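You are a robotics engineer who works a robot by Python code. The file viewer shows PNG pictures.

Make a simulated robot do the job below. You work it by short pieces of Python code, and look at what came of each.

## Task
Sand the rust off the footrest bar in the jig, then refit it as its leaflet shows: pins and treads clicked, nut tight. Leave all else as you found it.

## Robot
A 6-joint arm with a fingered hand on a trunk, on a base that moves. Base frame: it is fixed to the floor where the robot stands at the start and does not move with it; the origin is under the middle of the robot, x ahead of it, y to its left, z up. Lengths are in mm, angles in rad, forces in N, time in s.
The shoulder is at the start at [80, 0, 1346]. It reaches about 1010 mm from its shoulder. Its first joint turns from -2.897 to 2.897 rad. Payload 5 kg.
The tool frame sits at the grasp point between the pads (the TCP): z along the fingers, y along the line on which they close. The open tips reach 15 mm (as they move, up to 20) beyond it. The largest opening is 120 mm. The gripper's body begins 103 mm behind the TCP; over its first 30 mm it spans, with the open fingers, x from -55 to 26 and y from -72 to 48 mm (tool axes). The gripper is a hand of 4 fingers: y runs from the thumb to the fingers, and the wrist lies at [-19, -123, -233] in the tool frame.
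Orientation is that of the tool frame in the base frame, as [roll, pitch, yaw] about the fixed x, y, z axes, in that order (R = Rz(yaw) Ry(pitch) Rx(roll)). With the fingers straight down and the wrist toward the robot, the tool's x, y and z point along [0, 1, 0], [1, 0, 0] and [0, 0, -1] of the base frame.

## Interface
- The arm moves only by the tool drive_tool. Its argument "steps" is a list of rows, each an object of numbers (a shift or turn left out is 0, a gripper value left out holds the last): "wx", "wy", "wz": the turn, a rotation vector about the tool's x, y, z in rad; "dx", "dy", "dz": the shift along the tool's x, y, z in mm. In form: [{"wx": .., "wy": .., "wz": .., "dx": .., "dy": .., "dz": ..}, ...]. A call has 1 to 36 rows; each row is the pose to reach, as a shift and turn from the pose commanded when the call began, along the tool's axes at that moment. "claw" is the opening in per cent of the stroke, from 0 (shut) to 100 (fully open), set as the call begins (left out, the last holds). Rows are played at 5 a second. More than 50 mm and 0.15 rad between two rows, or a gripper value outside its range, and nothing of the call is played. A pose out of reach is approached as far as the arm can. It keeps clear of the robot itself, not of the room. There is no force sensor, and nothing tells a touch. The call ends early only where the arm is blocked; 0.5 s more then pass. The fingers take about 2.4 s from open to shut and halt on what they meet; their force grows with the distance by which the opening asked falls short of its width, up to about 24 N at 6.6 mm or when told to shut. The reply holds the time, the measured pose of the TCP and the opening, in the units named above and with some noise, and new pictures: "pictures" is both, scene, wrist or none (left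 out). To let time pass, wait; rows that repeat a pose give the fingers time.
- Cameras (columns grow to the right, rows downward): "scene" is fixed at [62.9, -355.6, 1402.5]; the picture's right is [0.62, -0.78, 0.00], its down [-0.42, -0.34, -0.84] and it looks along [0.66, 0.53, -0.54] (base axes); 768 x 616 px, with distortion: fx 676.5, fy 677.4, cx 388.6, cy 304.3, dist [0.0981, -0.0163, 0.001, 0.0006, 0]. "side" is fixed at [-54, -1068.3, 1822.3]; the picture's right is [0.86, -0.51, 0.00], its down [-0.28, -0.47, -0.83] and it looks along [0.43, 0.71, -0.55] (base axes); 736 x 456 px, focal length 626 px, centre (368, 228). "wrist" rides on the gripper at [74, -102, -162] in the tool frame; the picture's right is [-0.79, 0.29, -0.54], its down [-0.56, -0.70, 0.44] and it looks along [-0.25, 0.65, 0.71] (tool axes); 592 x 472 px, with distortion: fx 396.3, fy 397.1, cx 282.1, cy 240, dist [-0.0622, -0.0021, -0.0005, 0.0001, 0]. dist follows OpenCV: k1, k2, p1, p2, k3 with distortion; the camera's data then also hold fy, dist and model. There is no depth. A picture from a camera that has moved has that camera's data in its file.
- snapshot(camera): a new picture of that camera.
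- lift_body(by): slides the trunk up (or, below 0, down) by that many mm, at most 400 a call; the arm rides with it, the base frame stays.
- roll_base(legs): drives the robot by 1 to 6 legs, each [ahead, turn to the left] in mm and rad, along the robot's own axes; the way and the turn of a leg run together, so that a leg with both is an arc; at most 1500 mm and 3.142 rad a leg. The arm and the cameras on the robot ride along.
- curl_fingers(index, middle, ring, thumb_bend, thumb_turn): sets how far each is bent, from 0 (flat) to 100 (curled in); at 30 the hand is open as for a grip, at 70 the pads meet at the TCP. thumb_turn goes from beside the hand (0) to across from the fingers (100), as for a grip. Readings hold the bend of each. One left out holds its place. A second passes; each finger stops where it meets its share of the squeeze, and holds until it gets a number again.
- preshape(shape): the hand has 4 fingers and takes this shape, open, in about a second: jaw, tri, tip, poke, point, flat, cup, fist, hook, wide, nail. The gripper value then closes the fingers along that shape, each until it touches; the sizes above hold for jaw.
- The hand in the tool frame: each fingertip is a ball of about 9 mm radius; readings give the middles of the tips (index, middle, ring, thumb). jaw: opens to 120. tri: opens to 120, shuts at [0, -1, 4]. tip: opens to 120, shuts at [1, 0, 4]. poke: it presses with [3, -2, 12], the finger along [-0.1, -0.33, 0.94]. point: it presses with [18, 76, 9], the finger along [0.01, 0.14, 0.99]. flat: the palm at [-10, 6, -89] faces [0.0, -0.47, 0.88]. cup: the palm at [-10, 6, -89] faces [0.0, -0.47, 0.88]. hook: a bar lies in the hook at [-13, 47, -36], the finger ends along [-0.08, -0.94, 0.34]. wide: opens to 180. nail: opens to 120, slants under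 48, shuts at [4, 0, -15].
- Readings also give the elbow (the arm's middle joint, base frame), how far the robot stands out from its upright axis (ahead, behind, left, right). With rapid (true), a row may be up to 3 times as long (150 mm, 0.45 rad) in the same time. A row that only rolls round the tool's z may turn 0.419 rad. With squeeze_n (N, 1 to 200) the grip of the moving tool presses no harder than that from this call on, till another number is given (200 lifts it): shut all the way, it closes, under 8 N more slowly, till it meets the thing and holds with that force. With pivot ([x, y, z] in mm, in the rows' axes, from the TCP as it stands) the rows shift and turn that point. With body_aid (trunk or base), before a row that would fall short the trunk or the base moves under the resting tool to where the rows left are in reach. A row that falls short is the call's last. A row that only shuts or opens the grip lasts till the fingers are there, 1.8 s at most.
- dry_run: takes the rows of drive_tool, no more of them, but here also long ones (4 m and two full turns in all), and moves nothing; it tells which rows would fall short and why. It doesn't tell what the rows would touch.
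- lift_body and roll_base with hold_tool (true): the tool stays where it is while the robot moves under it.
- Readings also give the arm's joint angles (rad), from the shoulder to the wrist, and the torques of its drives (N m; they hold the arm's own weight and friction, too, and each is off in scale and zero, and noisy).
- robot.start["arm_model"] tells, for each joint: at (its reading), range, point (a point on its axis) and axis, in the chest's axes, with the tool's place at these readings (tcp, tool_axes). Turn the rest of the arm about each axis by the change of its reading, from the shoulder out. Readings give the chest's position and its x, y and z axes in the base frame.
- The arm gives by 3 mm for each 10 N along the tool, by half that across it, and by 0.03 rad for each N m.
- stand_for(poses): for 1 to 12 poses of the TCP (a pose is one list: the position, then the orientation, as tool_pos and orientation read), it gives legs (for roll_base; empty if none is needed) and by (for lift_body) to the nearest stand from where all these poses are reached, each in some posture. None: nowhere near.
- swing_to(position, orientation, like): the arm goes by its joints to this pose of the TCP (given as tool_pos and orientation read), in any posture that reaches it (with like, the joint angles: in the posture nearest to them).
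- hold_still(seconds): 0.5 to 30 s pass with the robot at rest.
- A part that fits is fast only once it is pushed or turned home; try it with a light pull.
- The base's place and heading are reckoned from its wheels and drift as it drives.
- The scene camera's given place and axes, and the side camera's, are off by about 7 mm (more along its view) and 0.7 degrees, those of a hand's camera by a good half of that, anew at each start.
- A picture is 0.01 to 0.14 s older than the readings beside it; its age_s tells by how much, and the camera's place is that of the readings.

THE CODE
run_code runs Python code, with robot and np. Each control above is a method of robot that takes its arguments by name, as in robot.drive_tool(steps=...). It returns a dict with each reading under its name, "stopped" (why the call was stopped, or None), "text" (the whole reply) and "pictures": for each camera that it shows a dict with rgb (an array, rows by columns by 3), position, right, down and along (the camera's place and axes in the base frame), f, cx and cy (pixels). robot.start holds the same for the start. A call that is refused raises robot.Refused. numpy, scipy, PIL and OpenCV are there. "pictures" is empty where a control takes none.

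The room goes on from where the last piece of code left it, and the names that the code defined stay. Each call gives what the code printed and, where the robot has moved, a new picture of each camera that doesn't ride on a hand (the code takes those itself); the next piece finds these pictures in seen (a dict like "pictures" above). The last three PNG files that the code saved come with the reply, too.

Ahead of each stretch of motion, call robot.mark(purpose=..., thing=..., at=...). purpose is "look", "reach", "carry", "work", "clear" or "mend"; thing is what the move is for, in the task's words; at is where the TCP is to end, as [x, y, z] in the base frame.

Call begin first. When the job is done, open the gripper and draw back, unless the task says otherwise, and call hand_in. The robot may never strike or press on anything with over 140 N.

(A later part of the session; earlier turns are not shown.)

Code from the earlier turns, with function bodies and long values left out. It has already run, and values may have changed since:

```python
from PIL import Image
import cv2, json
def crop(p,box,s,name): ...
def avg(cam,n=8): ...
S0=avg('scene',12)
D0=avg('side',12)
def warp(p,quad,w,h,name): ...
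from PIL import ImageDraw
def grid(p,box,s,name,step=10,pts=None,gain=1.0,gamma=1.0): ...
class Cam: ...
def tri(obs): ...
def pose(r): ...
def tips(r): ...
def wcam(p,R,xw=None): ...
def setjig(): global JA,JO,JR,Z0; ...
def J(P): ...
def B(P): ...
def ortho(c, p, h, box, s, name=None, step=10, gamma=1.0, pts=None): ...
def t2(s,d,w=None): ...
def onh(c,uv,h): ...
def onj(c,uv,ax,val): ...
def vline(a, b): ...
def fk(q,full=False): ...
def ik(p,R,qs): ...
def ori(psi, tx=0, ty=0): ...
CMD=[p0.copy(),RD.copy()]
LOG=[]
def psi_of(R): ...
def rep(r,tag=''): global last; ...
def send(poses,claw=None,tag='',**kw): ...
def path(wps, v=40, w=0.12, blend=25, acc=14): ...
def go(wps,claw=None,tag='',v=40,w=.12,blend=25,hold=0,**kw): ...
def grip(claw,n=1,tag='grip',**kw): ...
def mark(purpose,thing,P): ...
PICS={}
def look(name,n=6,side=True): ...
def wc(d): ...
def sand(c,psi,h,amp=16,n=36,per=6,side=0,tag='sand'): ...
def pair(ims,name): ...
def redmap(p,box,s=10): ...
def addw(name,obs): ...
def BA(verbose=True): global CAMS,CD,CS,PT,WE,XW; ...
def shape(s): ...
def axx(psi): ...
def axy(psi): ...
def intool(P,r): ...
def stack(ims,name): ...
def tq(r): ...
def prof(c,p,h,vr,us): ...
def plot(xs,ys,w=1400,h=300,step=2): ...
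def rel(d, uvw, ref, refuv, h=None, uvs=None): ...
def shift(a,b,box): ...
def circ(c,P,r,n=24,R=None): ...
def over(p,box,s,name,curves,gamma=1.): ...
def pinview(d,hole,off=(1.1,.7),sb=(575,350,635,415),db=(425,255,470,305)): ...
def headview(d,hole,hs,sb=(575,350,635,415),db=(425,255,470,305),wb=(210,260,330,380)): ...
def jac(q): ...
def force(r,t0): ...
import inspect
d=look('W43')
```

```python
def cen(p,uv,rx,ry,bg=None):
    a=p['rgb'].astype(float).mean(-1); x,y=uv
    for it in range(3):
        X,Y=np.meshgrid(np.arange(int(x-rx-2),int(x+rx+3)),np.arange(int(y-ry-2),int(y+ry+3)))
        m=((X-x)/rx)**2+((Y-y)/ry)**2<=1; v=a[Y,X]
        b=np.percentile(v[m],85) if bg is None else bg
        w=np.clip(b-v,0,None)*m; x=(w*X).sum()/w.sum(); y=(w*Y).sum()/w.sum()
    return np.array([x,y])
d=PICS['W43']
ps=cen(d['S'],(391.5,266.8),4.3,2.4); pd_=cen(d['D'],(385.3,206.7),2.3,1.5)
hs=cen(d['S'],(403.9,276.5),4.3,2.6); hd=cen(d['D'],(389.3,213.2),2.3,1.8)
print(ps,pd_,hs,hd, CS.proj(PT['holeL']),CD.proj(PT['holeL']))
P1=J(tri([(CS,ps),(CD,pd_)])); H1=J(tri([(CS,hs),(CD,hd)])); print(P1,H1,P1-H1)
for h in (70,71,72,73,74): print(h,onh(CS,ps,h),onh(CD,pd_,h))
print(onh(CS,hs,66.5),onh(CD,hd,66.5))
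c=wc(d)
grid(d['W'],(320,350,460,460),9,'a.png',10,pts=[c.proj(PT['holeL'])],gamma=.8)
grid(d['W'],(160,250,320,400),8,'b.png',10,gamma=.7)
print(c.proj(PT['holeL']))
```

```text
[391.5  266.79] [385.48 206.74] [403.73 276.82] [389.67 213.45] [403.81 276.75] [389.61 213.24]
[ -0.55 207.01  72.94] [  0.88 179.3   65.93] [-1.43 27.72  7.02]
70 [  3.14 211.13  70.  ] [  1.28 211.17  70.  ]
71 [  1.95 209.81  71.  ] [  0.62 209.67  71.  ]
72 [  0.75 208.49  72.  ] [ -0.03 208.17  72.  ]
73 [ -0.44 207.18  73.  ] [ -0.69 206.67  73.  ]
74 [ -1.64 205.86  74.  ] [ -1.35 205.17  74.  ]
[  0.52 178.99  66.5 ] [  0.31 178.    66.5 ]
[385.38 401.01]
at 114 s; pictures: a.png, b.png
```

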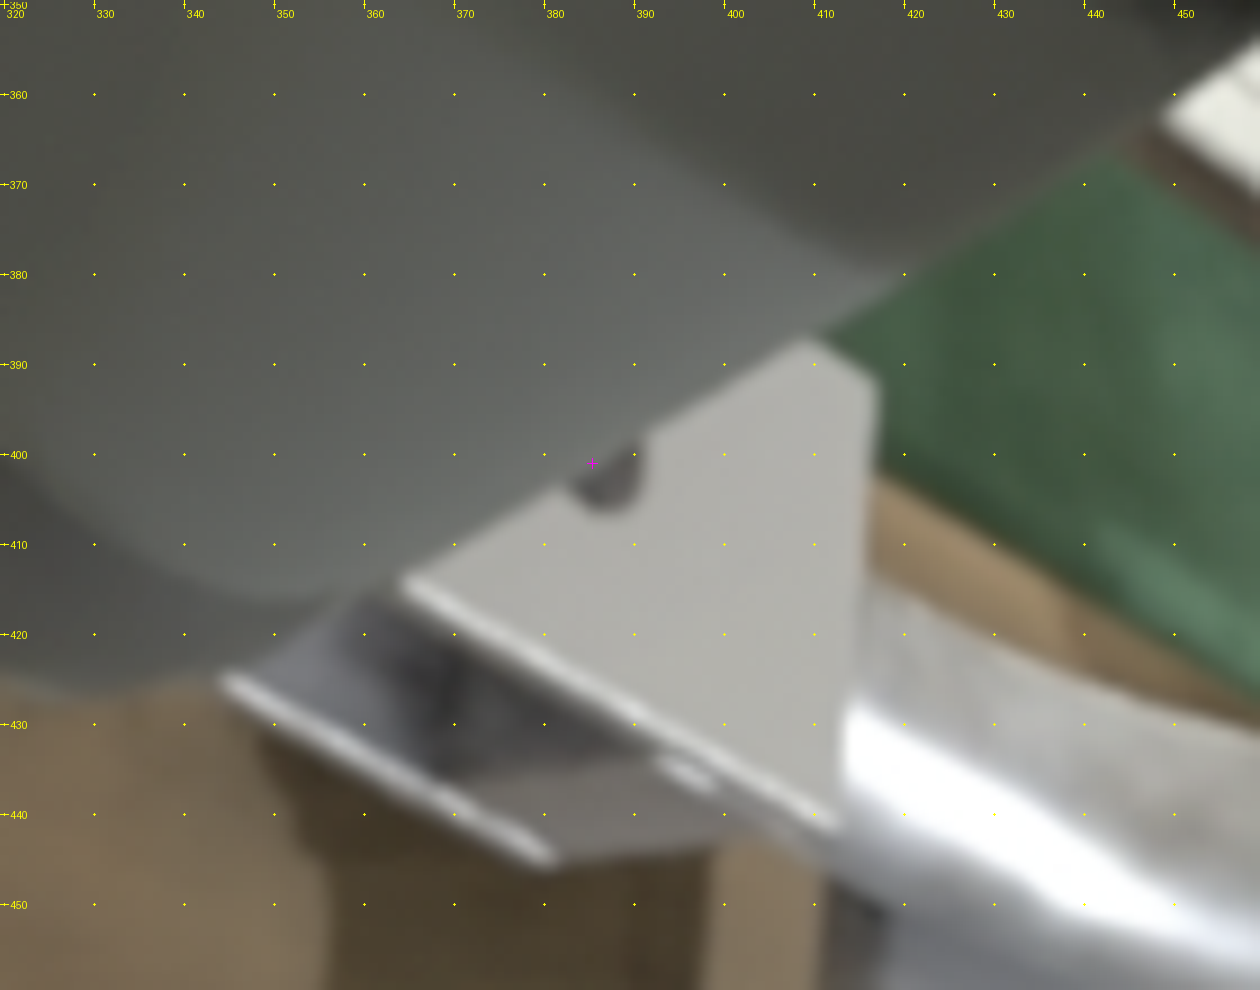

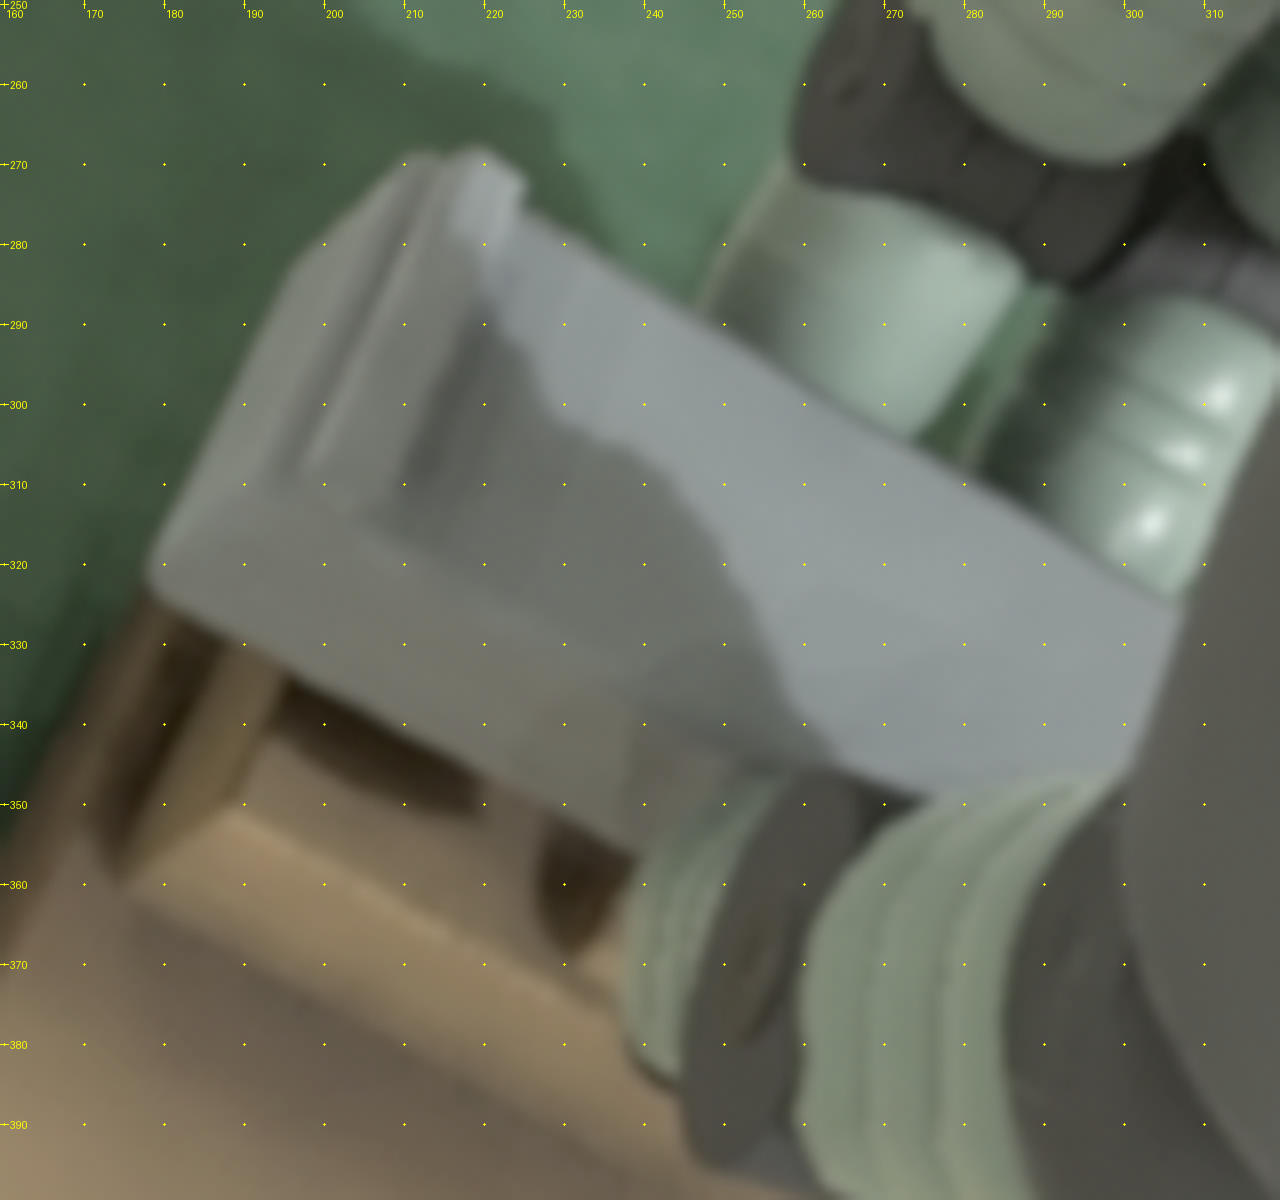

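```python
d=PICS['W43']; c=wc(d)
for h in (71,72,73):
    print('far top',h,onh(c,(228,277.8),h),onh(c,(306,324.2),h))
for h in (50,51,52):
    print('near bottom',h,onh(c,(182,325.7),h),onh(c,(237,356.2),h))
print('clevis',[onh(c,q,66.6) for q in [(364,413.5),(412,440),(417,392),(409,387)]])
print('support', onh(c,(188.5,351),40.5),onh(c,(236,376.5),40.5))
print('rail end', onh(c,(229,361),42),onh(c,(232,369),40.5))
ims=[ortho(wc(PICS['W42']),PICS['W42']['W'],44.,(-30,30,170,300),8,None,10,gamma=.8), ortho(c,d['W'],44.,(-30,30,170,300),8,None,10,gamma=.8)]
stack(ims,'a.png') 
ims=[ortho(CS,d['S'],72.5,(-30,30,170,300),8,None,10,gamma=.8), ortho(CS,S0,44.,(-30,30,170,300),8,None,10,gamma=.8)]
stack(ims,'b.png') 
```

```text
far top 71 [ 12.43 295.98  71.  ] [ 13.81 245.38  71.  ]
far top 72 [ 11.78 296.23  72.  ] [ 13.14 245.93  72.  ]
far top 73 [ 11.12 296.47  73.  ] [ 12.48 246.47  73.  ]
near bottom 50 [-12.81 301.97  50.  ] [-12.37 268.47  50.  ]
near bottom 51 [-13.27 302.15  51.  ] [-12.82 268.83  51.  ]
near bottom 52 [-13.72 302.33  52.  ] [-13.27 269.19  52.  ]
clevis [array([-12.95, 192.88,  66.6 ]), array([-12.78, 154.67,  66.6 ]), array([ 17.48, 153.43,  66.6 ]), array([ 17.52, 160.68,  66.6 ])]
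support [-18.86 291.12  40.5 ] [-18.48 261.35  40.5 ]
rail end [-13.4  268.87  42.  ] [-15.89 265.06  40.5 ]
at 114 s; pictures: a.png, b.png
```

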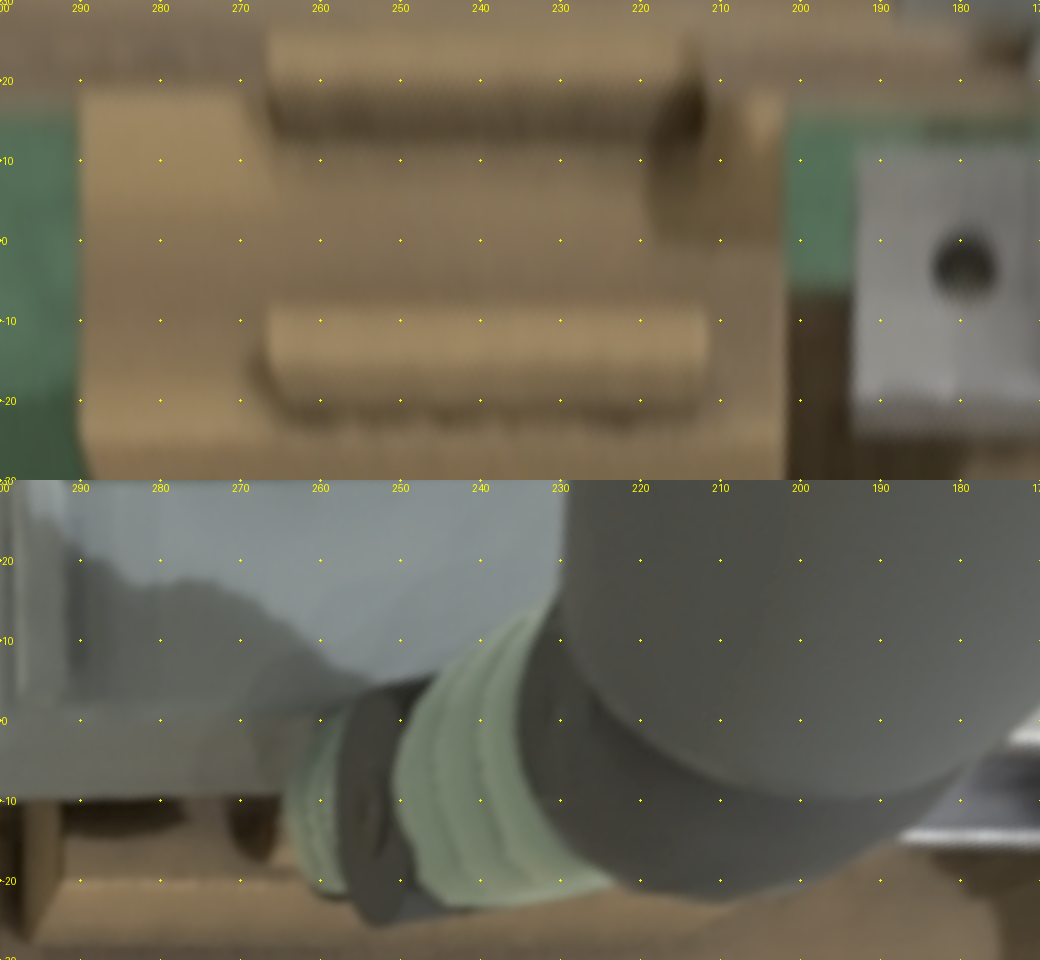

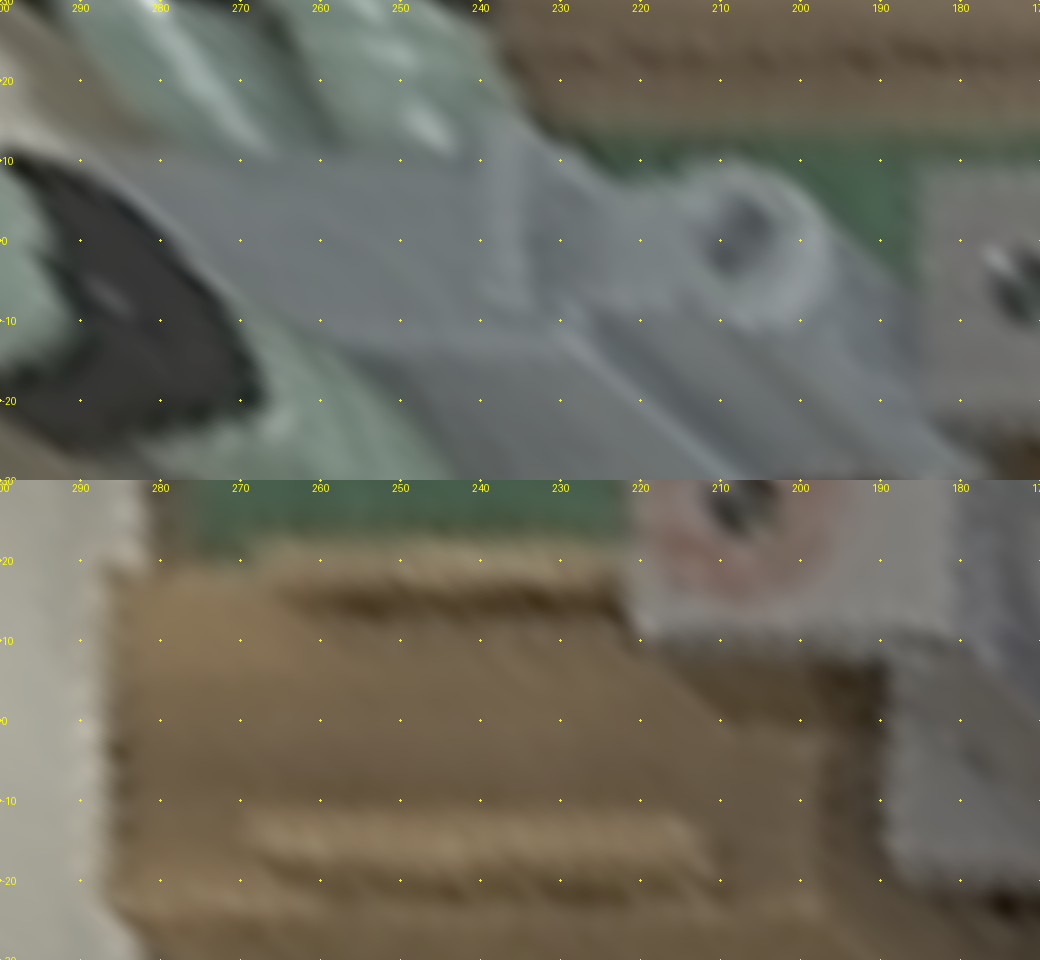

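```python
T0q=tq(last)
r=go([([3.2,263.5,68],ori(-.3),8),([3.2,262,62],ori(-.3),6)],tag='pegL down',blend=3)
print(force(r,T0q))
d=look('W44')
grid(d['S'],(340,225,460,325),9,'b.png',10)
grid(d['D'],(360,185,420,240),16,'c.png',10)
grid(d['W'],(160,250,460,460),4,'a.png',20,gamma=.7)
```

```text
pegL down t 114.6 J [  3.82 262.45  66.91] psi -0.1 err [0.62 0.45 4.91] rot(mrad) [-2.6  3.  -3.2] w 20.0 stop None
[ 1.5 -0.2 -6.4]
at 115 s; pictures: scene, side, b.png, c.png, a.png
```

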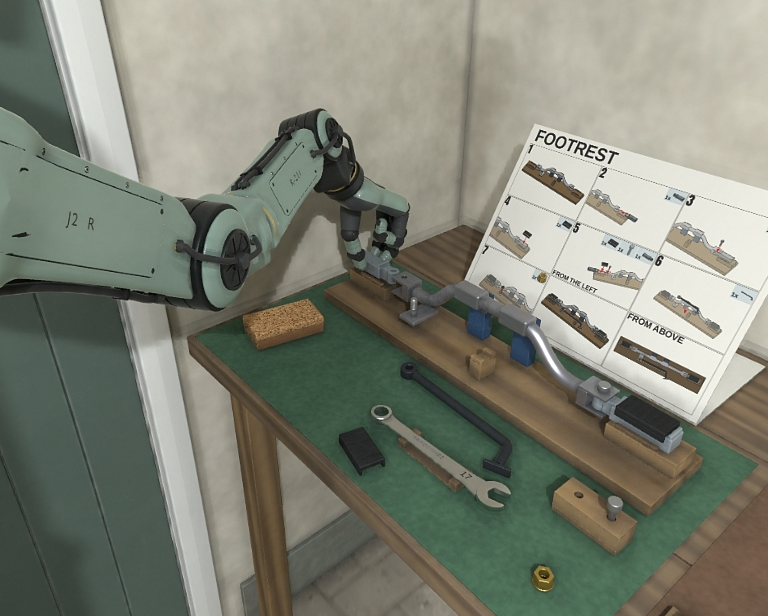

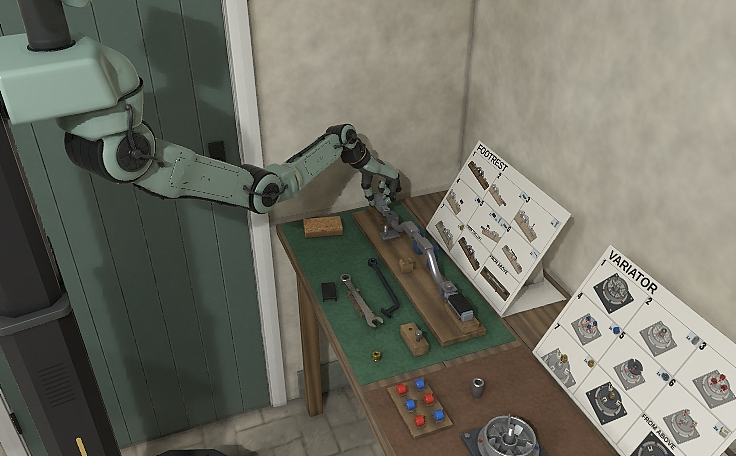

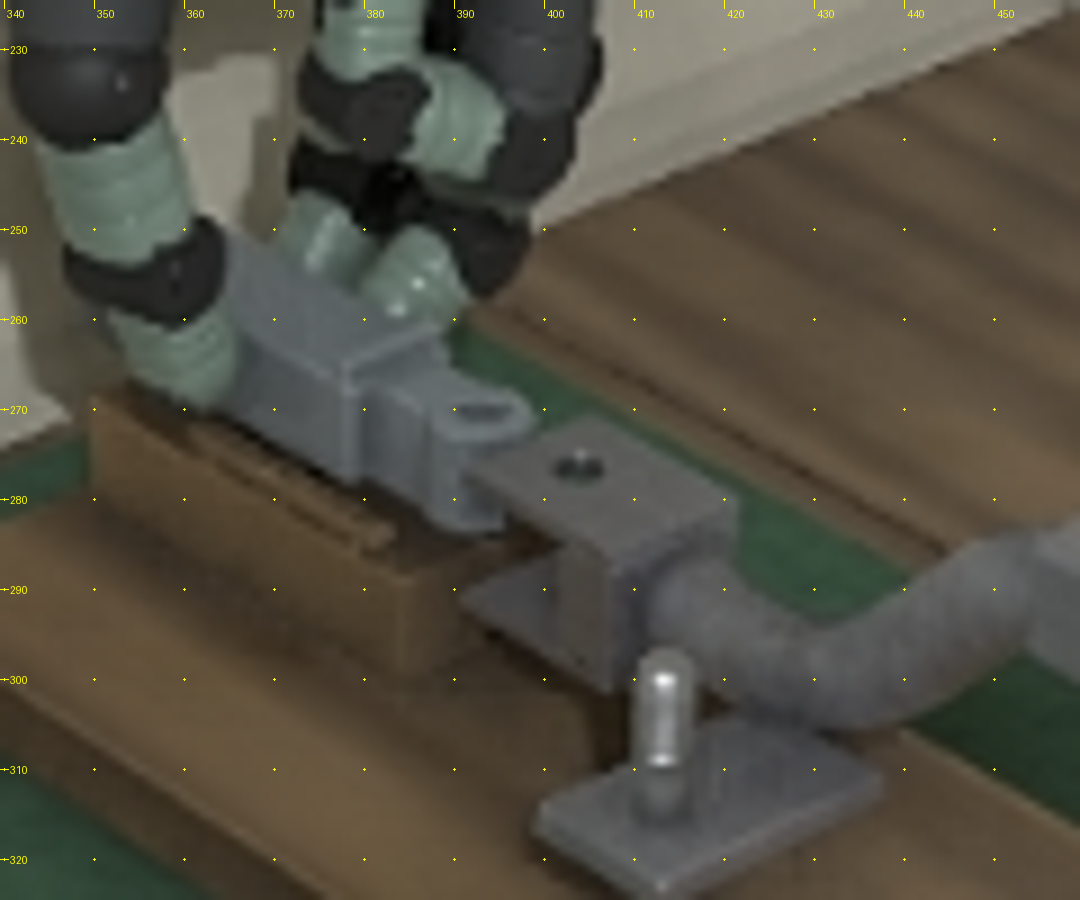

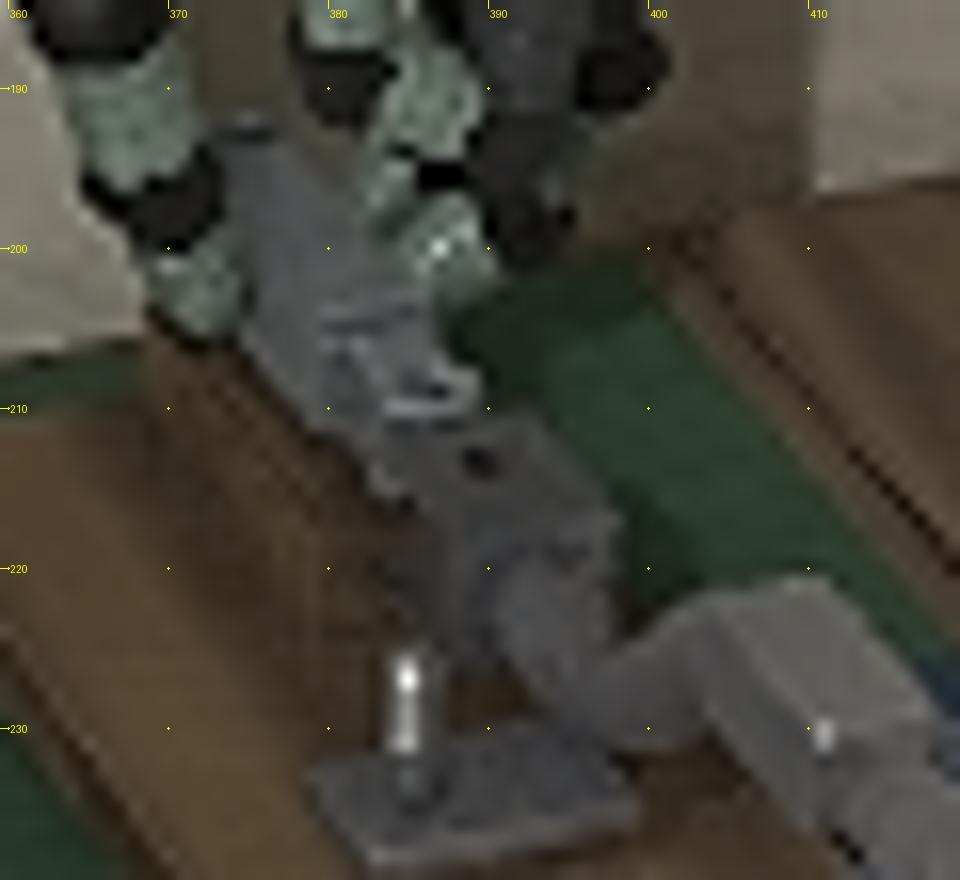

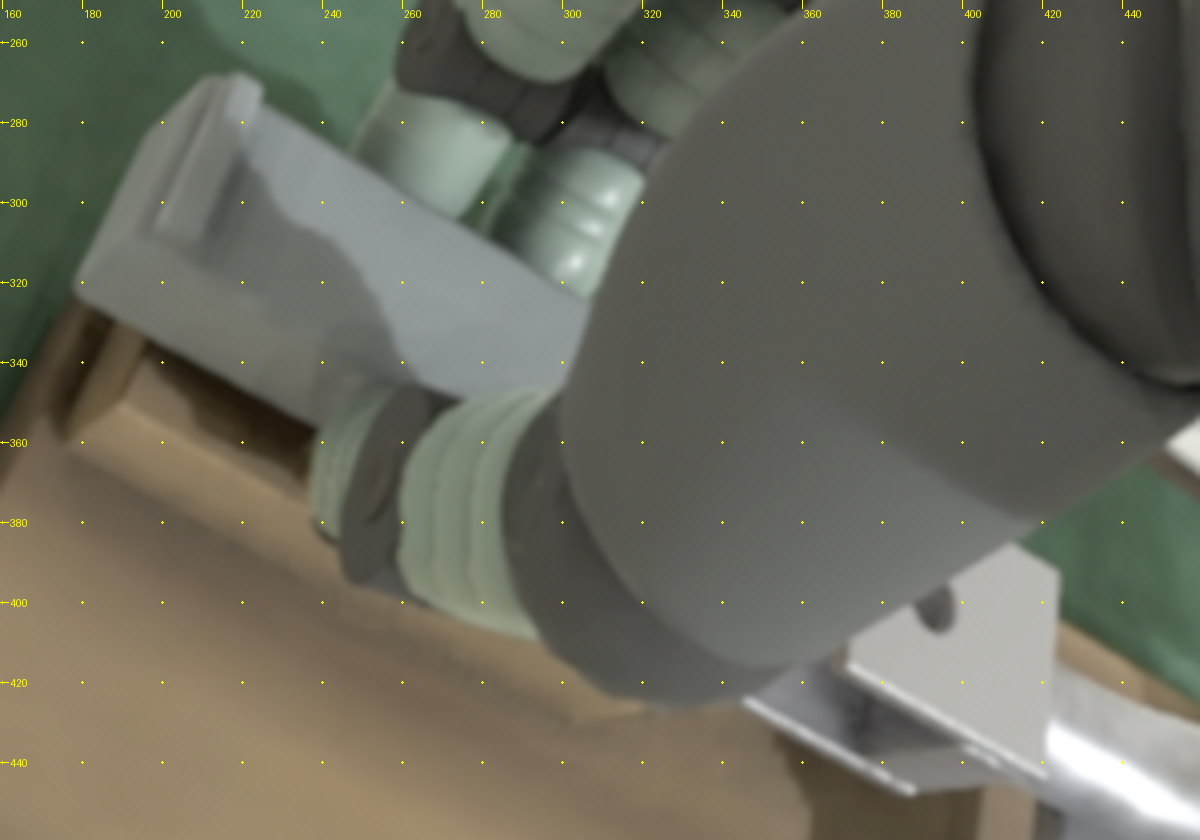

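```python
d=PICS['W44']; c=wc(d)
ps=cen(d['S'],(393,270.3),4.3,2.4); pd_=cen(d['D'],(386.3,208.7),2.3,1.3)
print(ps,pd_,J(tri([(CS,ps),(CD,pd_)])))
for h in (65,66,67,68): print(h,onh(CS,ps,h),onh(CD,pd_,h))
grid(d['S'],(350,250,410,300),20,'a.png',5,gamma=.6)
grid(d['W'],(160,250,320,400),8,'b.png',10,gamma=.7)
print(shift(PICS['W43']['W'],d['W'],(200,262,232,290)),shift(PICS['W43']['W'],d['W'],(172,300,215,326)))
grid(S0,(350,250,410,300),20,'c.png',5,gamma=.6)
print(last['fingertips'],PICS['W43']['r']['fingertips'])
```

```text
[393.01 270.27] [385.95 208.74] [ -0.54 203.3   68.19]
65 [  3.34 207.59  65.  ] [  1.48 207.89  65.  ]
66 [  2.16 206.29  66.  ] [  0.82 206.4   66.  ]
67 [  0.98 204.99  67.  ] [  0.17 204.91  67.  ]
68 [ -0.21 203.7   68.  ] [ -0.48 203.42  68.  ]
(array([ 0.25, -0.38]), 0.960395872592926) (array([ 0.12, -0.25]), 0.9828107953071594)
[[12.1, 17.3, 4.9], [-10.3, 18.1, 5.0], [-31.8, -5.7, -78.0], [0.1, -21.7, 3.3]] [[12.1, 17.3, 4.9], [-10.3, 18.1, 5.0], [-31.8, -5.7, -78.0], [0.1, -21.7, 3.3]]
at 115 s; pictures: a.png, b.png, c.png
```

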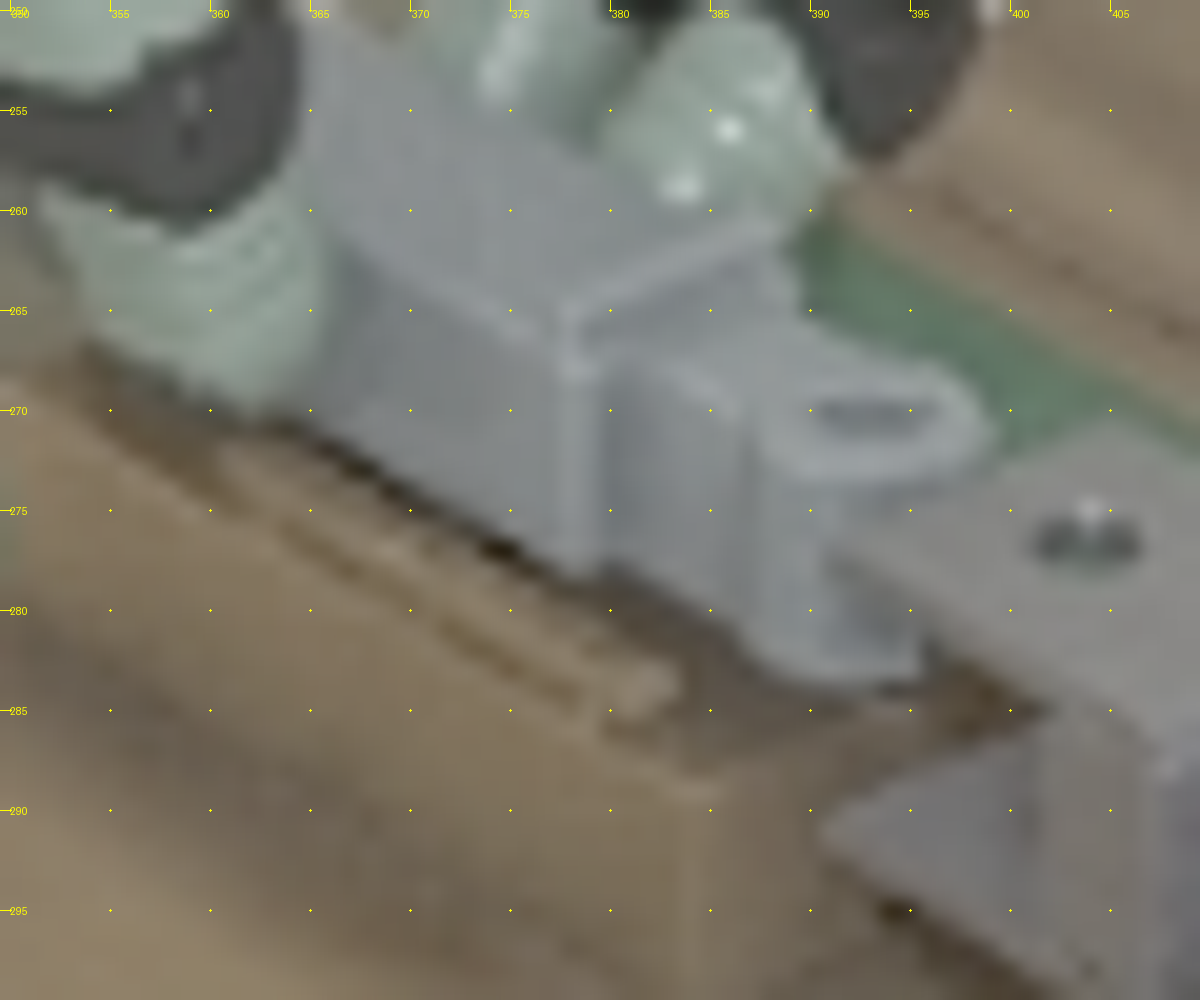

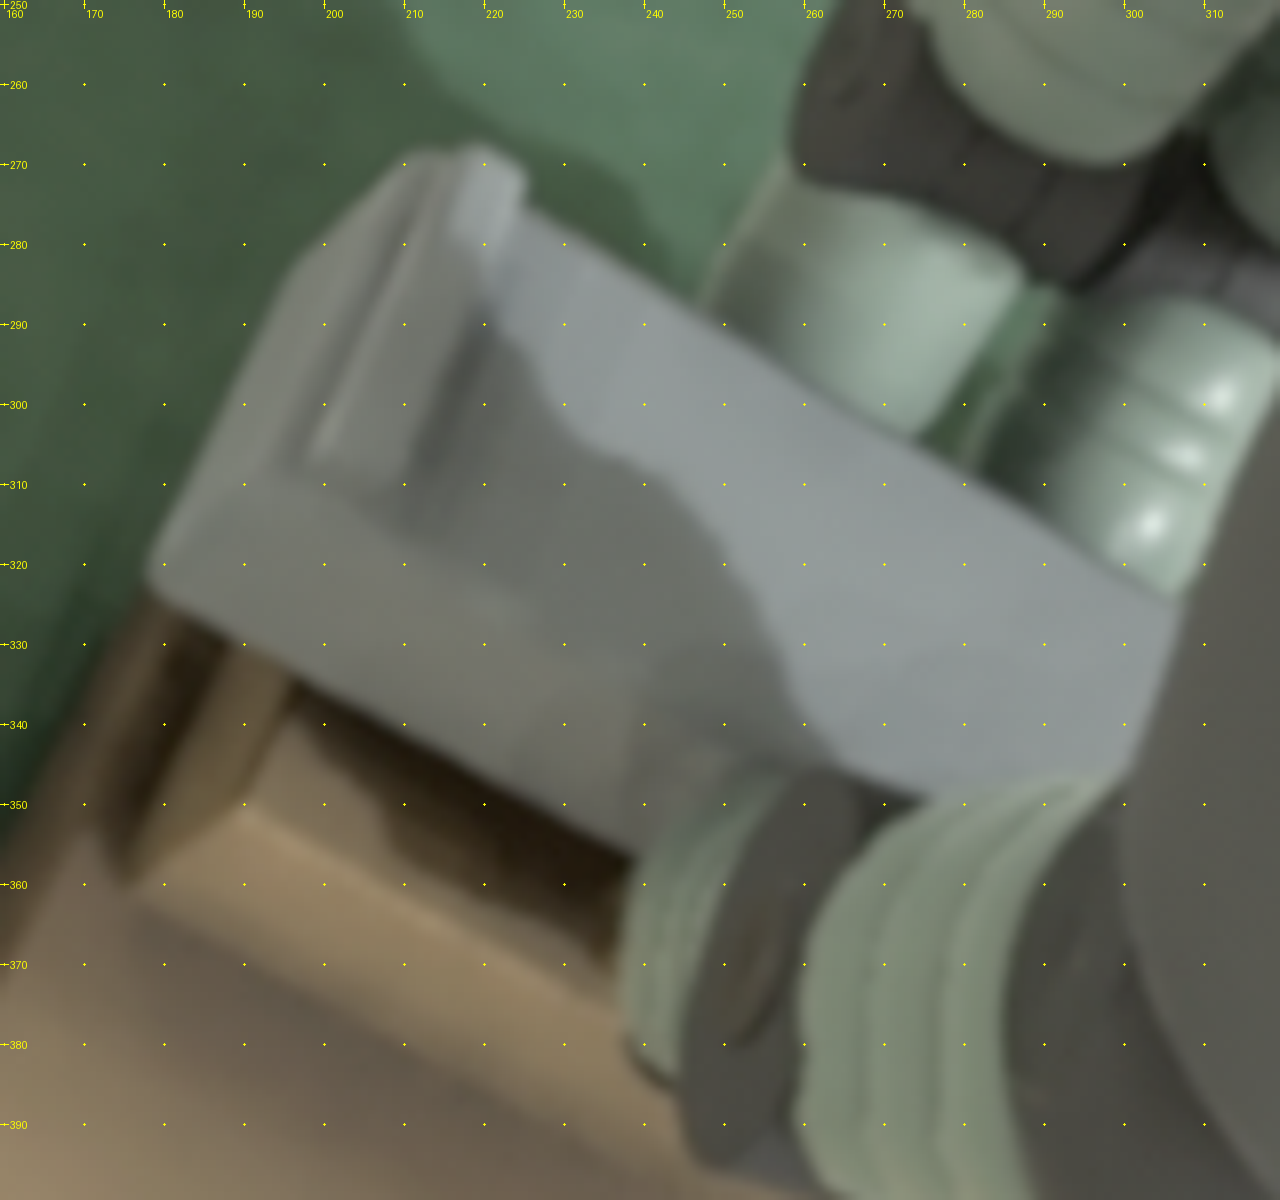

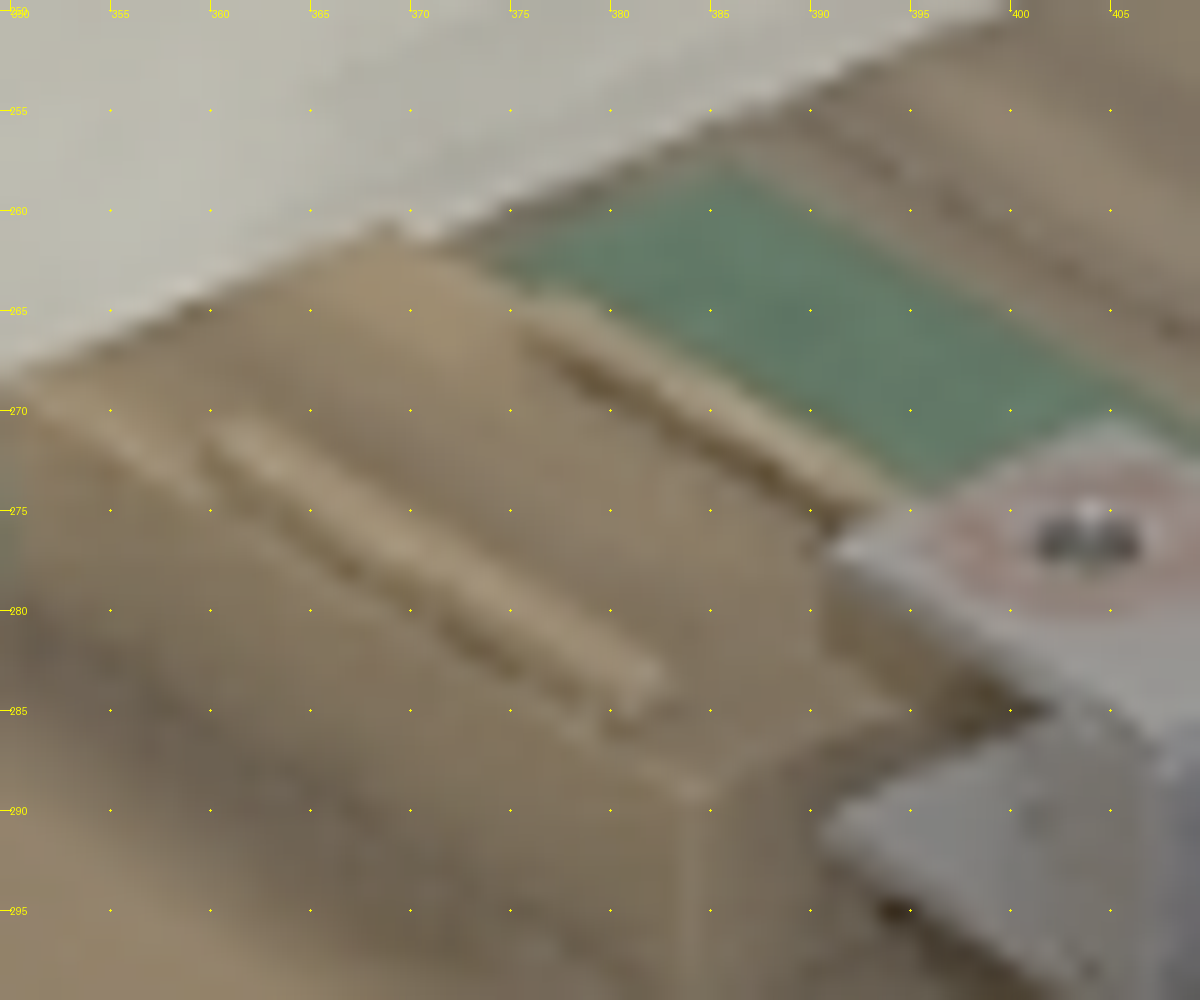

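```python
def uprof(c,p,h,us,v0,v1):
    U,V=np.meshgrid(us,np.arange(v0,v1,.5),indexing='ij')
    uv=c.proj(B(np.stack([U,V,np.full_like(U,h)],-1))).astype(np.float32)
    return cv2.remap(p['rgb'].astype(np.float32),uv[...,0],uv[...,1],cv2.INTER_CUBIC).mean(1)
us=np.arange(-30,32,.1)
def band(a,s=16,H=70,g=.6):
    a=np.clip(255*(a/255.).clip(0)**g*1.2,0,255).astype(np.uint8)
    im=Image.fromarray(np.repeat(a[None],H,0)).resize((int(62*s),H)); dd=ImageDraw.Draw(im)
    y=a.astype(float).mean(1); pts=[(i*.1*s,H-1-(y[i]-y.min())/(np.ptp(y))*(H-14)) for i in range(len(y))]; dd.line(pts,fill=(255,0,255))
    for u in range(-30,32,2): dd.line([((u+30)*s,0),((u+30)*s,5)],fill=(255,255,0)); dd.text(((u+30)*s+2,2),str(u),fill=(255,255,0))
    return im
rows=[('S0',CS,S0,240,258),('S44',CS,PICS['W44']['S'],240,258),('S43',CS,PICS['W43']['S'],240,258),('W42',wc(PICS['W42']),PICS['W42']['W'],225,260),('W42e',wc(PICS['W42']),PICS['W42']['W'],272,286),('W43',wc(PICS['W43']),PICS['W43']['W'],272,286),('W44',wc(PICS['W44']),PICS['W44']['W'],270,286),('D0',CD,D0,225,258),('D44',CD,PICS['W44']['D'],240,258)]
ims=[]
for n,c,p,v0,v1 in rows:
    im=band(uprof(c,p,41.,us,v0,v1),s=18,H=110); ImageDraw.Draw(im).text((900,20),n,fill=(255,255,255)); ims.append(im)
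    a=onh(c,c.proj(B(np.array([-14,250,41.]))),42.); print(n,'du/dh',(a[0]+14).round(2),'dv/dh',(a[1]-250).round(2))
stack(ims,'a.png')
```

```text
S0 du/dh -1.1 dv/dh -1.32
S44 du/dh -1.1 dv/dh -1.32
S43 du/dh -1.1 dv/dh -1.32
W42 du/dh -1.76 dv/dh -0.21
W42e du/dh -1.76 dv/dh -0.21
W43 du/dh -0.42 dv/dh 0.44
W44 du/dh -0.44 dv/dh 0.45
D0 du/dh -0.62 dv/dh -1.49
D44 du/dh -0.62 dv/dh -1.49
at 115 s; pictures: a.png
```

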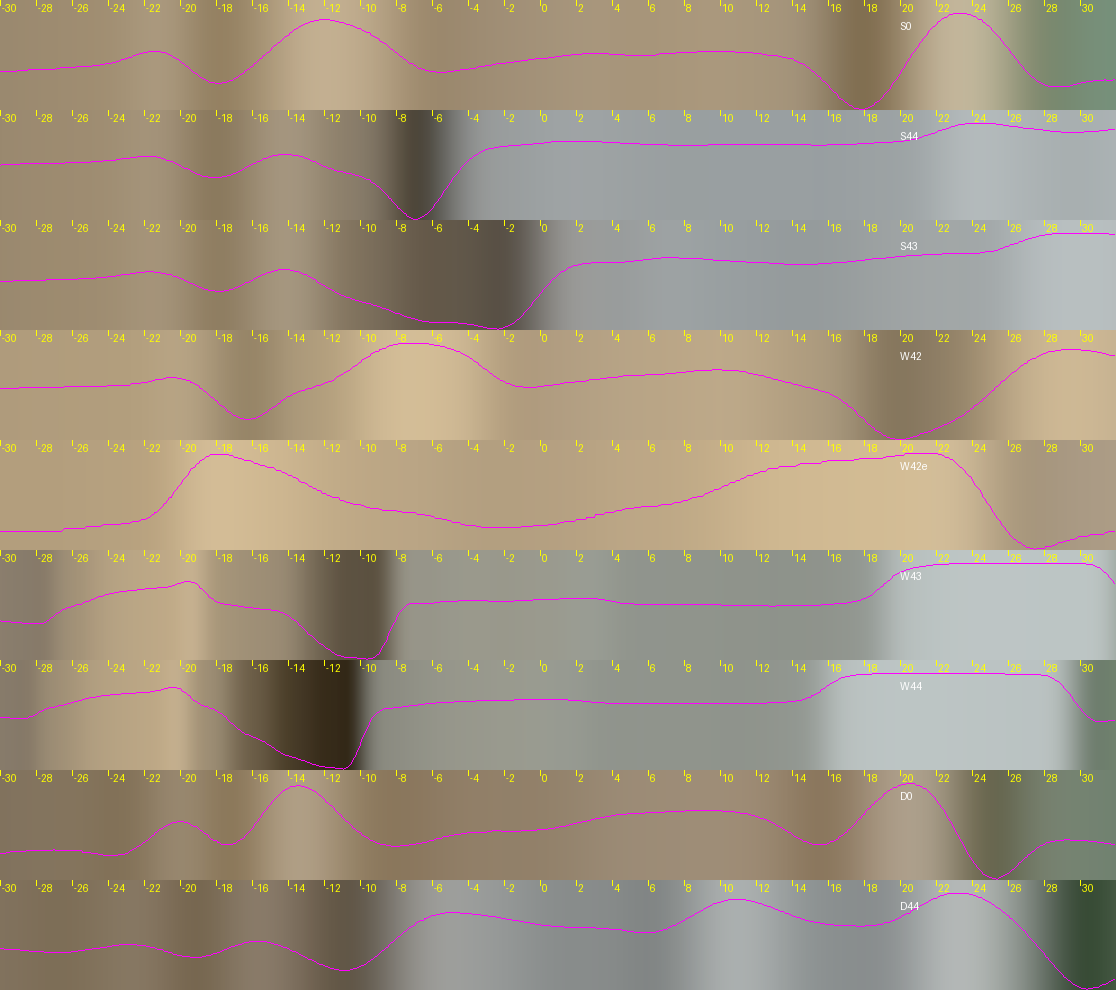

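```python
def edge(c,p,h,v0,v1,ua,ub,sign=1,ch=None):
    us=np.arange(ua,ub,.05); a=uprof(c,p,h,us,v0,v1); a=a.mean(1) if ch is None else a@np.array(ch)
    from scipy.ndimage import gaussian_filter1d as gf
    g=gf(a,12,order=1)*sign; i=g[10:-10].argmax()+10; return round(us[i],2)
for n,ua,ub in (('W43',-6,6),('W44',-10,0)):
    print(n,'scene',[(v,edge(CS,PICS[n]['S'],41,v-3,v+3,ua,ub,ch=[-.3,0,1.3])) for v in range(238,276,5)])
    c=wc(PICS[n]); print(n,'wrist peg',[(v,edge(c,PICS[n]['W'],41,v-2,v+2,-14,-5,ch=[-.5,0,1.5])) for v in range(268,302,5)])
print('S0 rail', [(v,edge(CS,S0,41,v-3,v+3,-11,-5,-1)) for v in range(222,272,8)])
print('S0 far rail', [(v,edge(CS,S0,41,v-3,v+3,17,24,1)) for v in range(232,272,8)])
ims=[ortho(CS,PICS[n]['S'],41.,(-30,40,200,300),10,None,10,gamma=.7) for n in ('W43','W44')]
stack(ims,'a.png')
```

```text
W43 scene [(238, np.float64(4.85)), (243, np.float64(4.85)), (248, np.float64(0.25)), (253, np.float64(0.1)), (258, np.float64(0.15)), (263, np.float64(0.1)), (268, np.float64(-0.25)), (273, np.float64(-0.3))]
W43 wrist peg [(268, np.float64(-7.95)), (273, np.float64(-7.9)), (278, np.float64(-8.15)), (283, np.float64(-8.4)), (288, np.float64(-8.5)), (293, np.float64(-8.45)), (298, np.float64(-8.7))]
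W44 scene [(238, np.float64(-5.1)), (243, np.float64(-4.9)), (248, np.float64(-4.7)), (253, np.float64(-5.3)), (258, np.float64(-5.2)), (263, np.float64(-4.9)), (268, np.float64(-4.9)), (273, np.float64(-8.55))]
W44 wrist peg [(268, np.float64(-9.5)), (273, np.float64(-9.65)), (278, np.float64(-9.75)), (283, np.float64(-9.85)), (288, np.float64(-9.95)), (293, np.float64(-10.05)), (298, np.float64(-10.2))]
S0 rail [(222, np.float64(-8.5)), (230, np.float64(-8.1)), (238, np.float64(-8.8)), (246, np.float64(-8.05)), (254, np.float64(-8.4)), (262, np.float64(-8.05)), (270, np.float64(-7.85))]
S0 far rail [(232, np.float64(20.1)), (240, np.float64(20.85)), (248, np.float64(20.05)), (256, np.float64(20.85)), (264, np.float64(20.35))]
at 115 s; pictures: a.png
```

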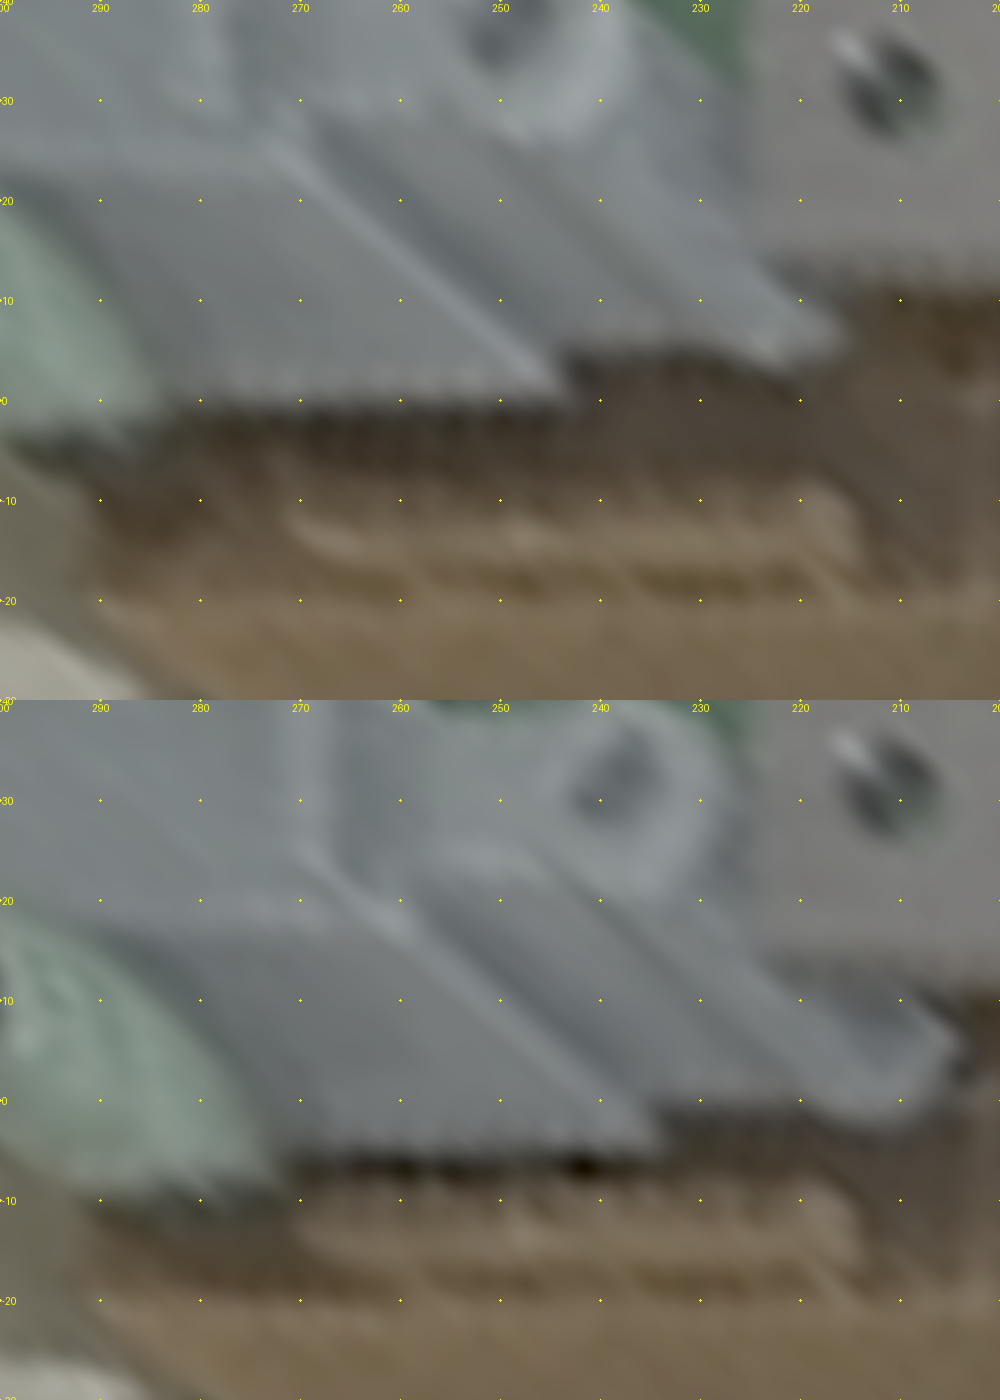

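```python
r=send([(B(np.array([2.6,262,66.3])),ori(-.7)),(B(np.array([2.1,262,66.])),ori(-1)),(B(np.array([2.1,261.5,62.3])),ori(-1))],None,'pegL down2')
print(force(r,T0q))
d=look('W45')
ps=cen(d['S'],(393,272),4.3,2.4); print(ps,[onh(CS,ps,h) for h in (61.5,62,63,66)])
grid(d['S'],(350,250,410,300),20,'a.png',5,gamma=.6)
grid(d['D'],(360,185,420,240),16,'c.png',10)
```

```text
pegL down2 t 115.6 J [  3.36 260.95  66.21] psi -1.2 err [ 1.26 -0.55  3.91] rot(mrad) [-3.6  5.   3.5] w 19.9 stop None
[-0.2 -0.3 -7. ]
[392.68 270.66] [array([  6.23, 211.54,  61.5 ]), array([  5.64, 210.89,  62.  ]), array([  4.46, 209.59,  63.  ]), array([  0.91, 205.7 ,  66.  ])]
at 116 s; pictures: scene, side, a.png, c.png
```

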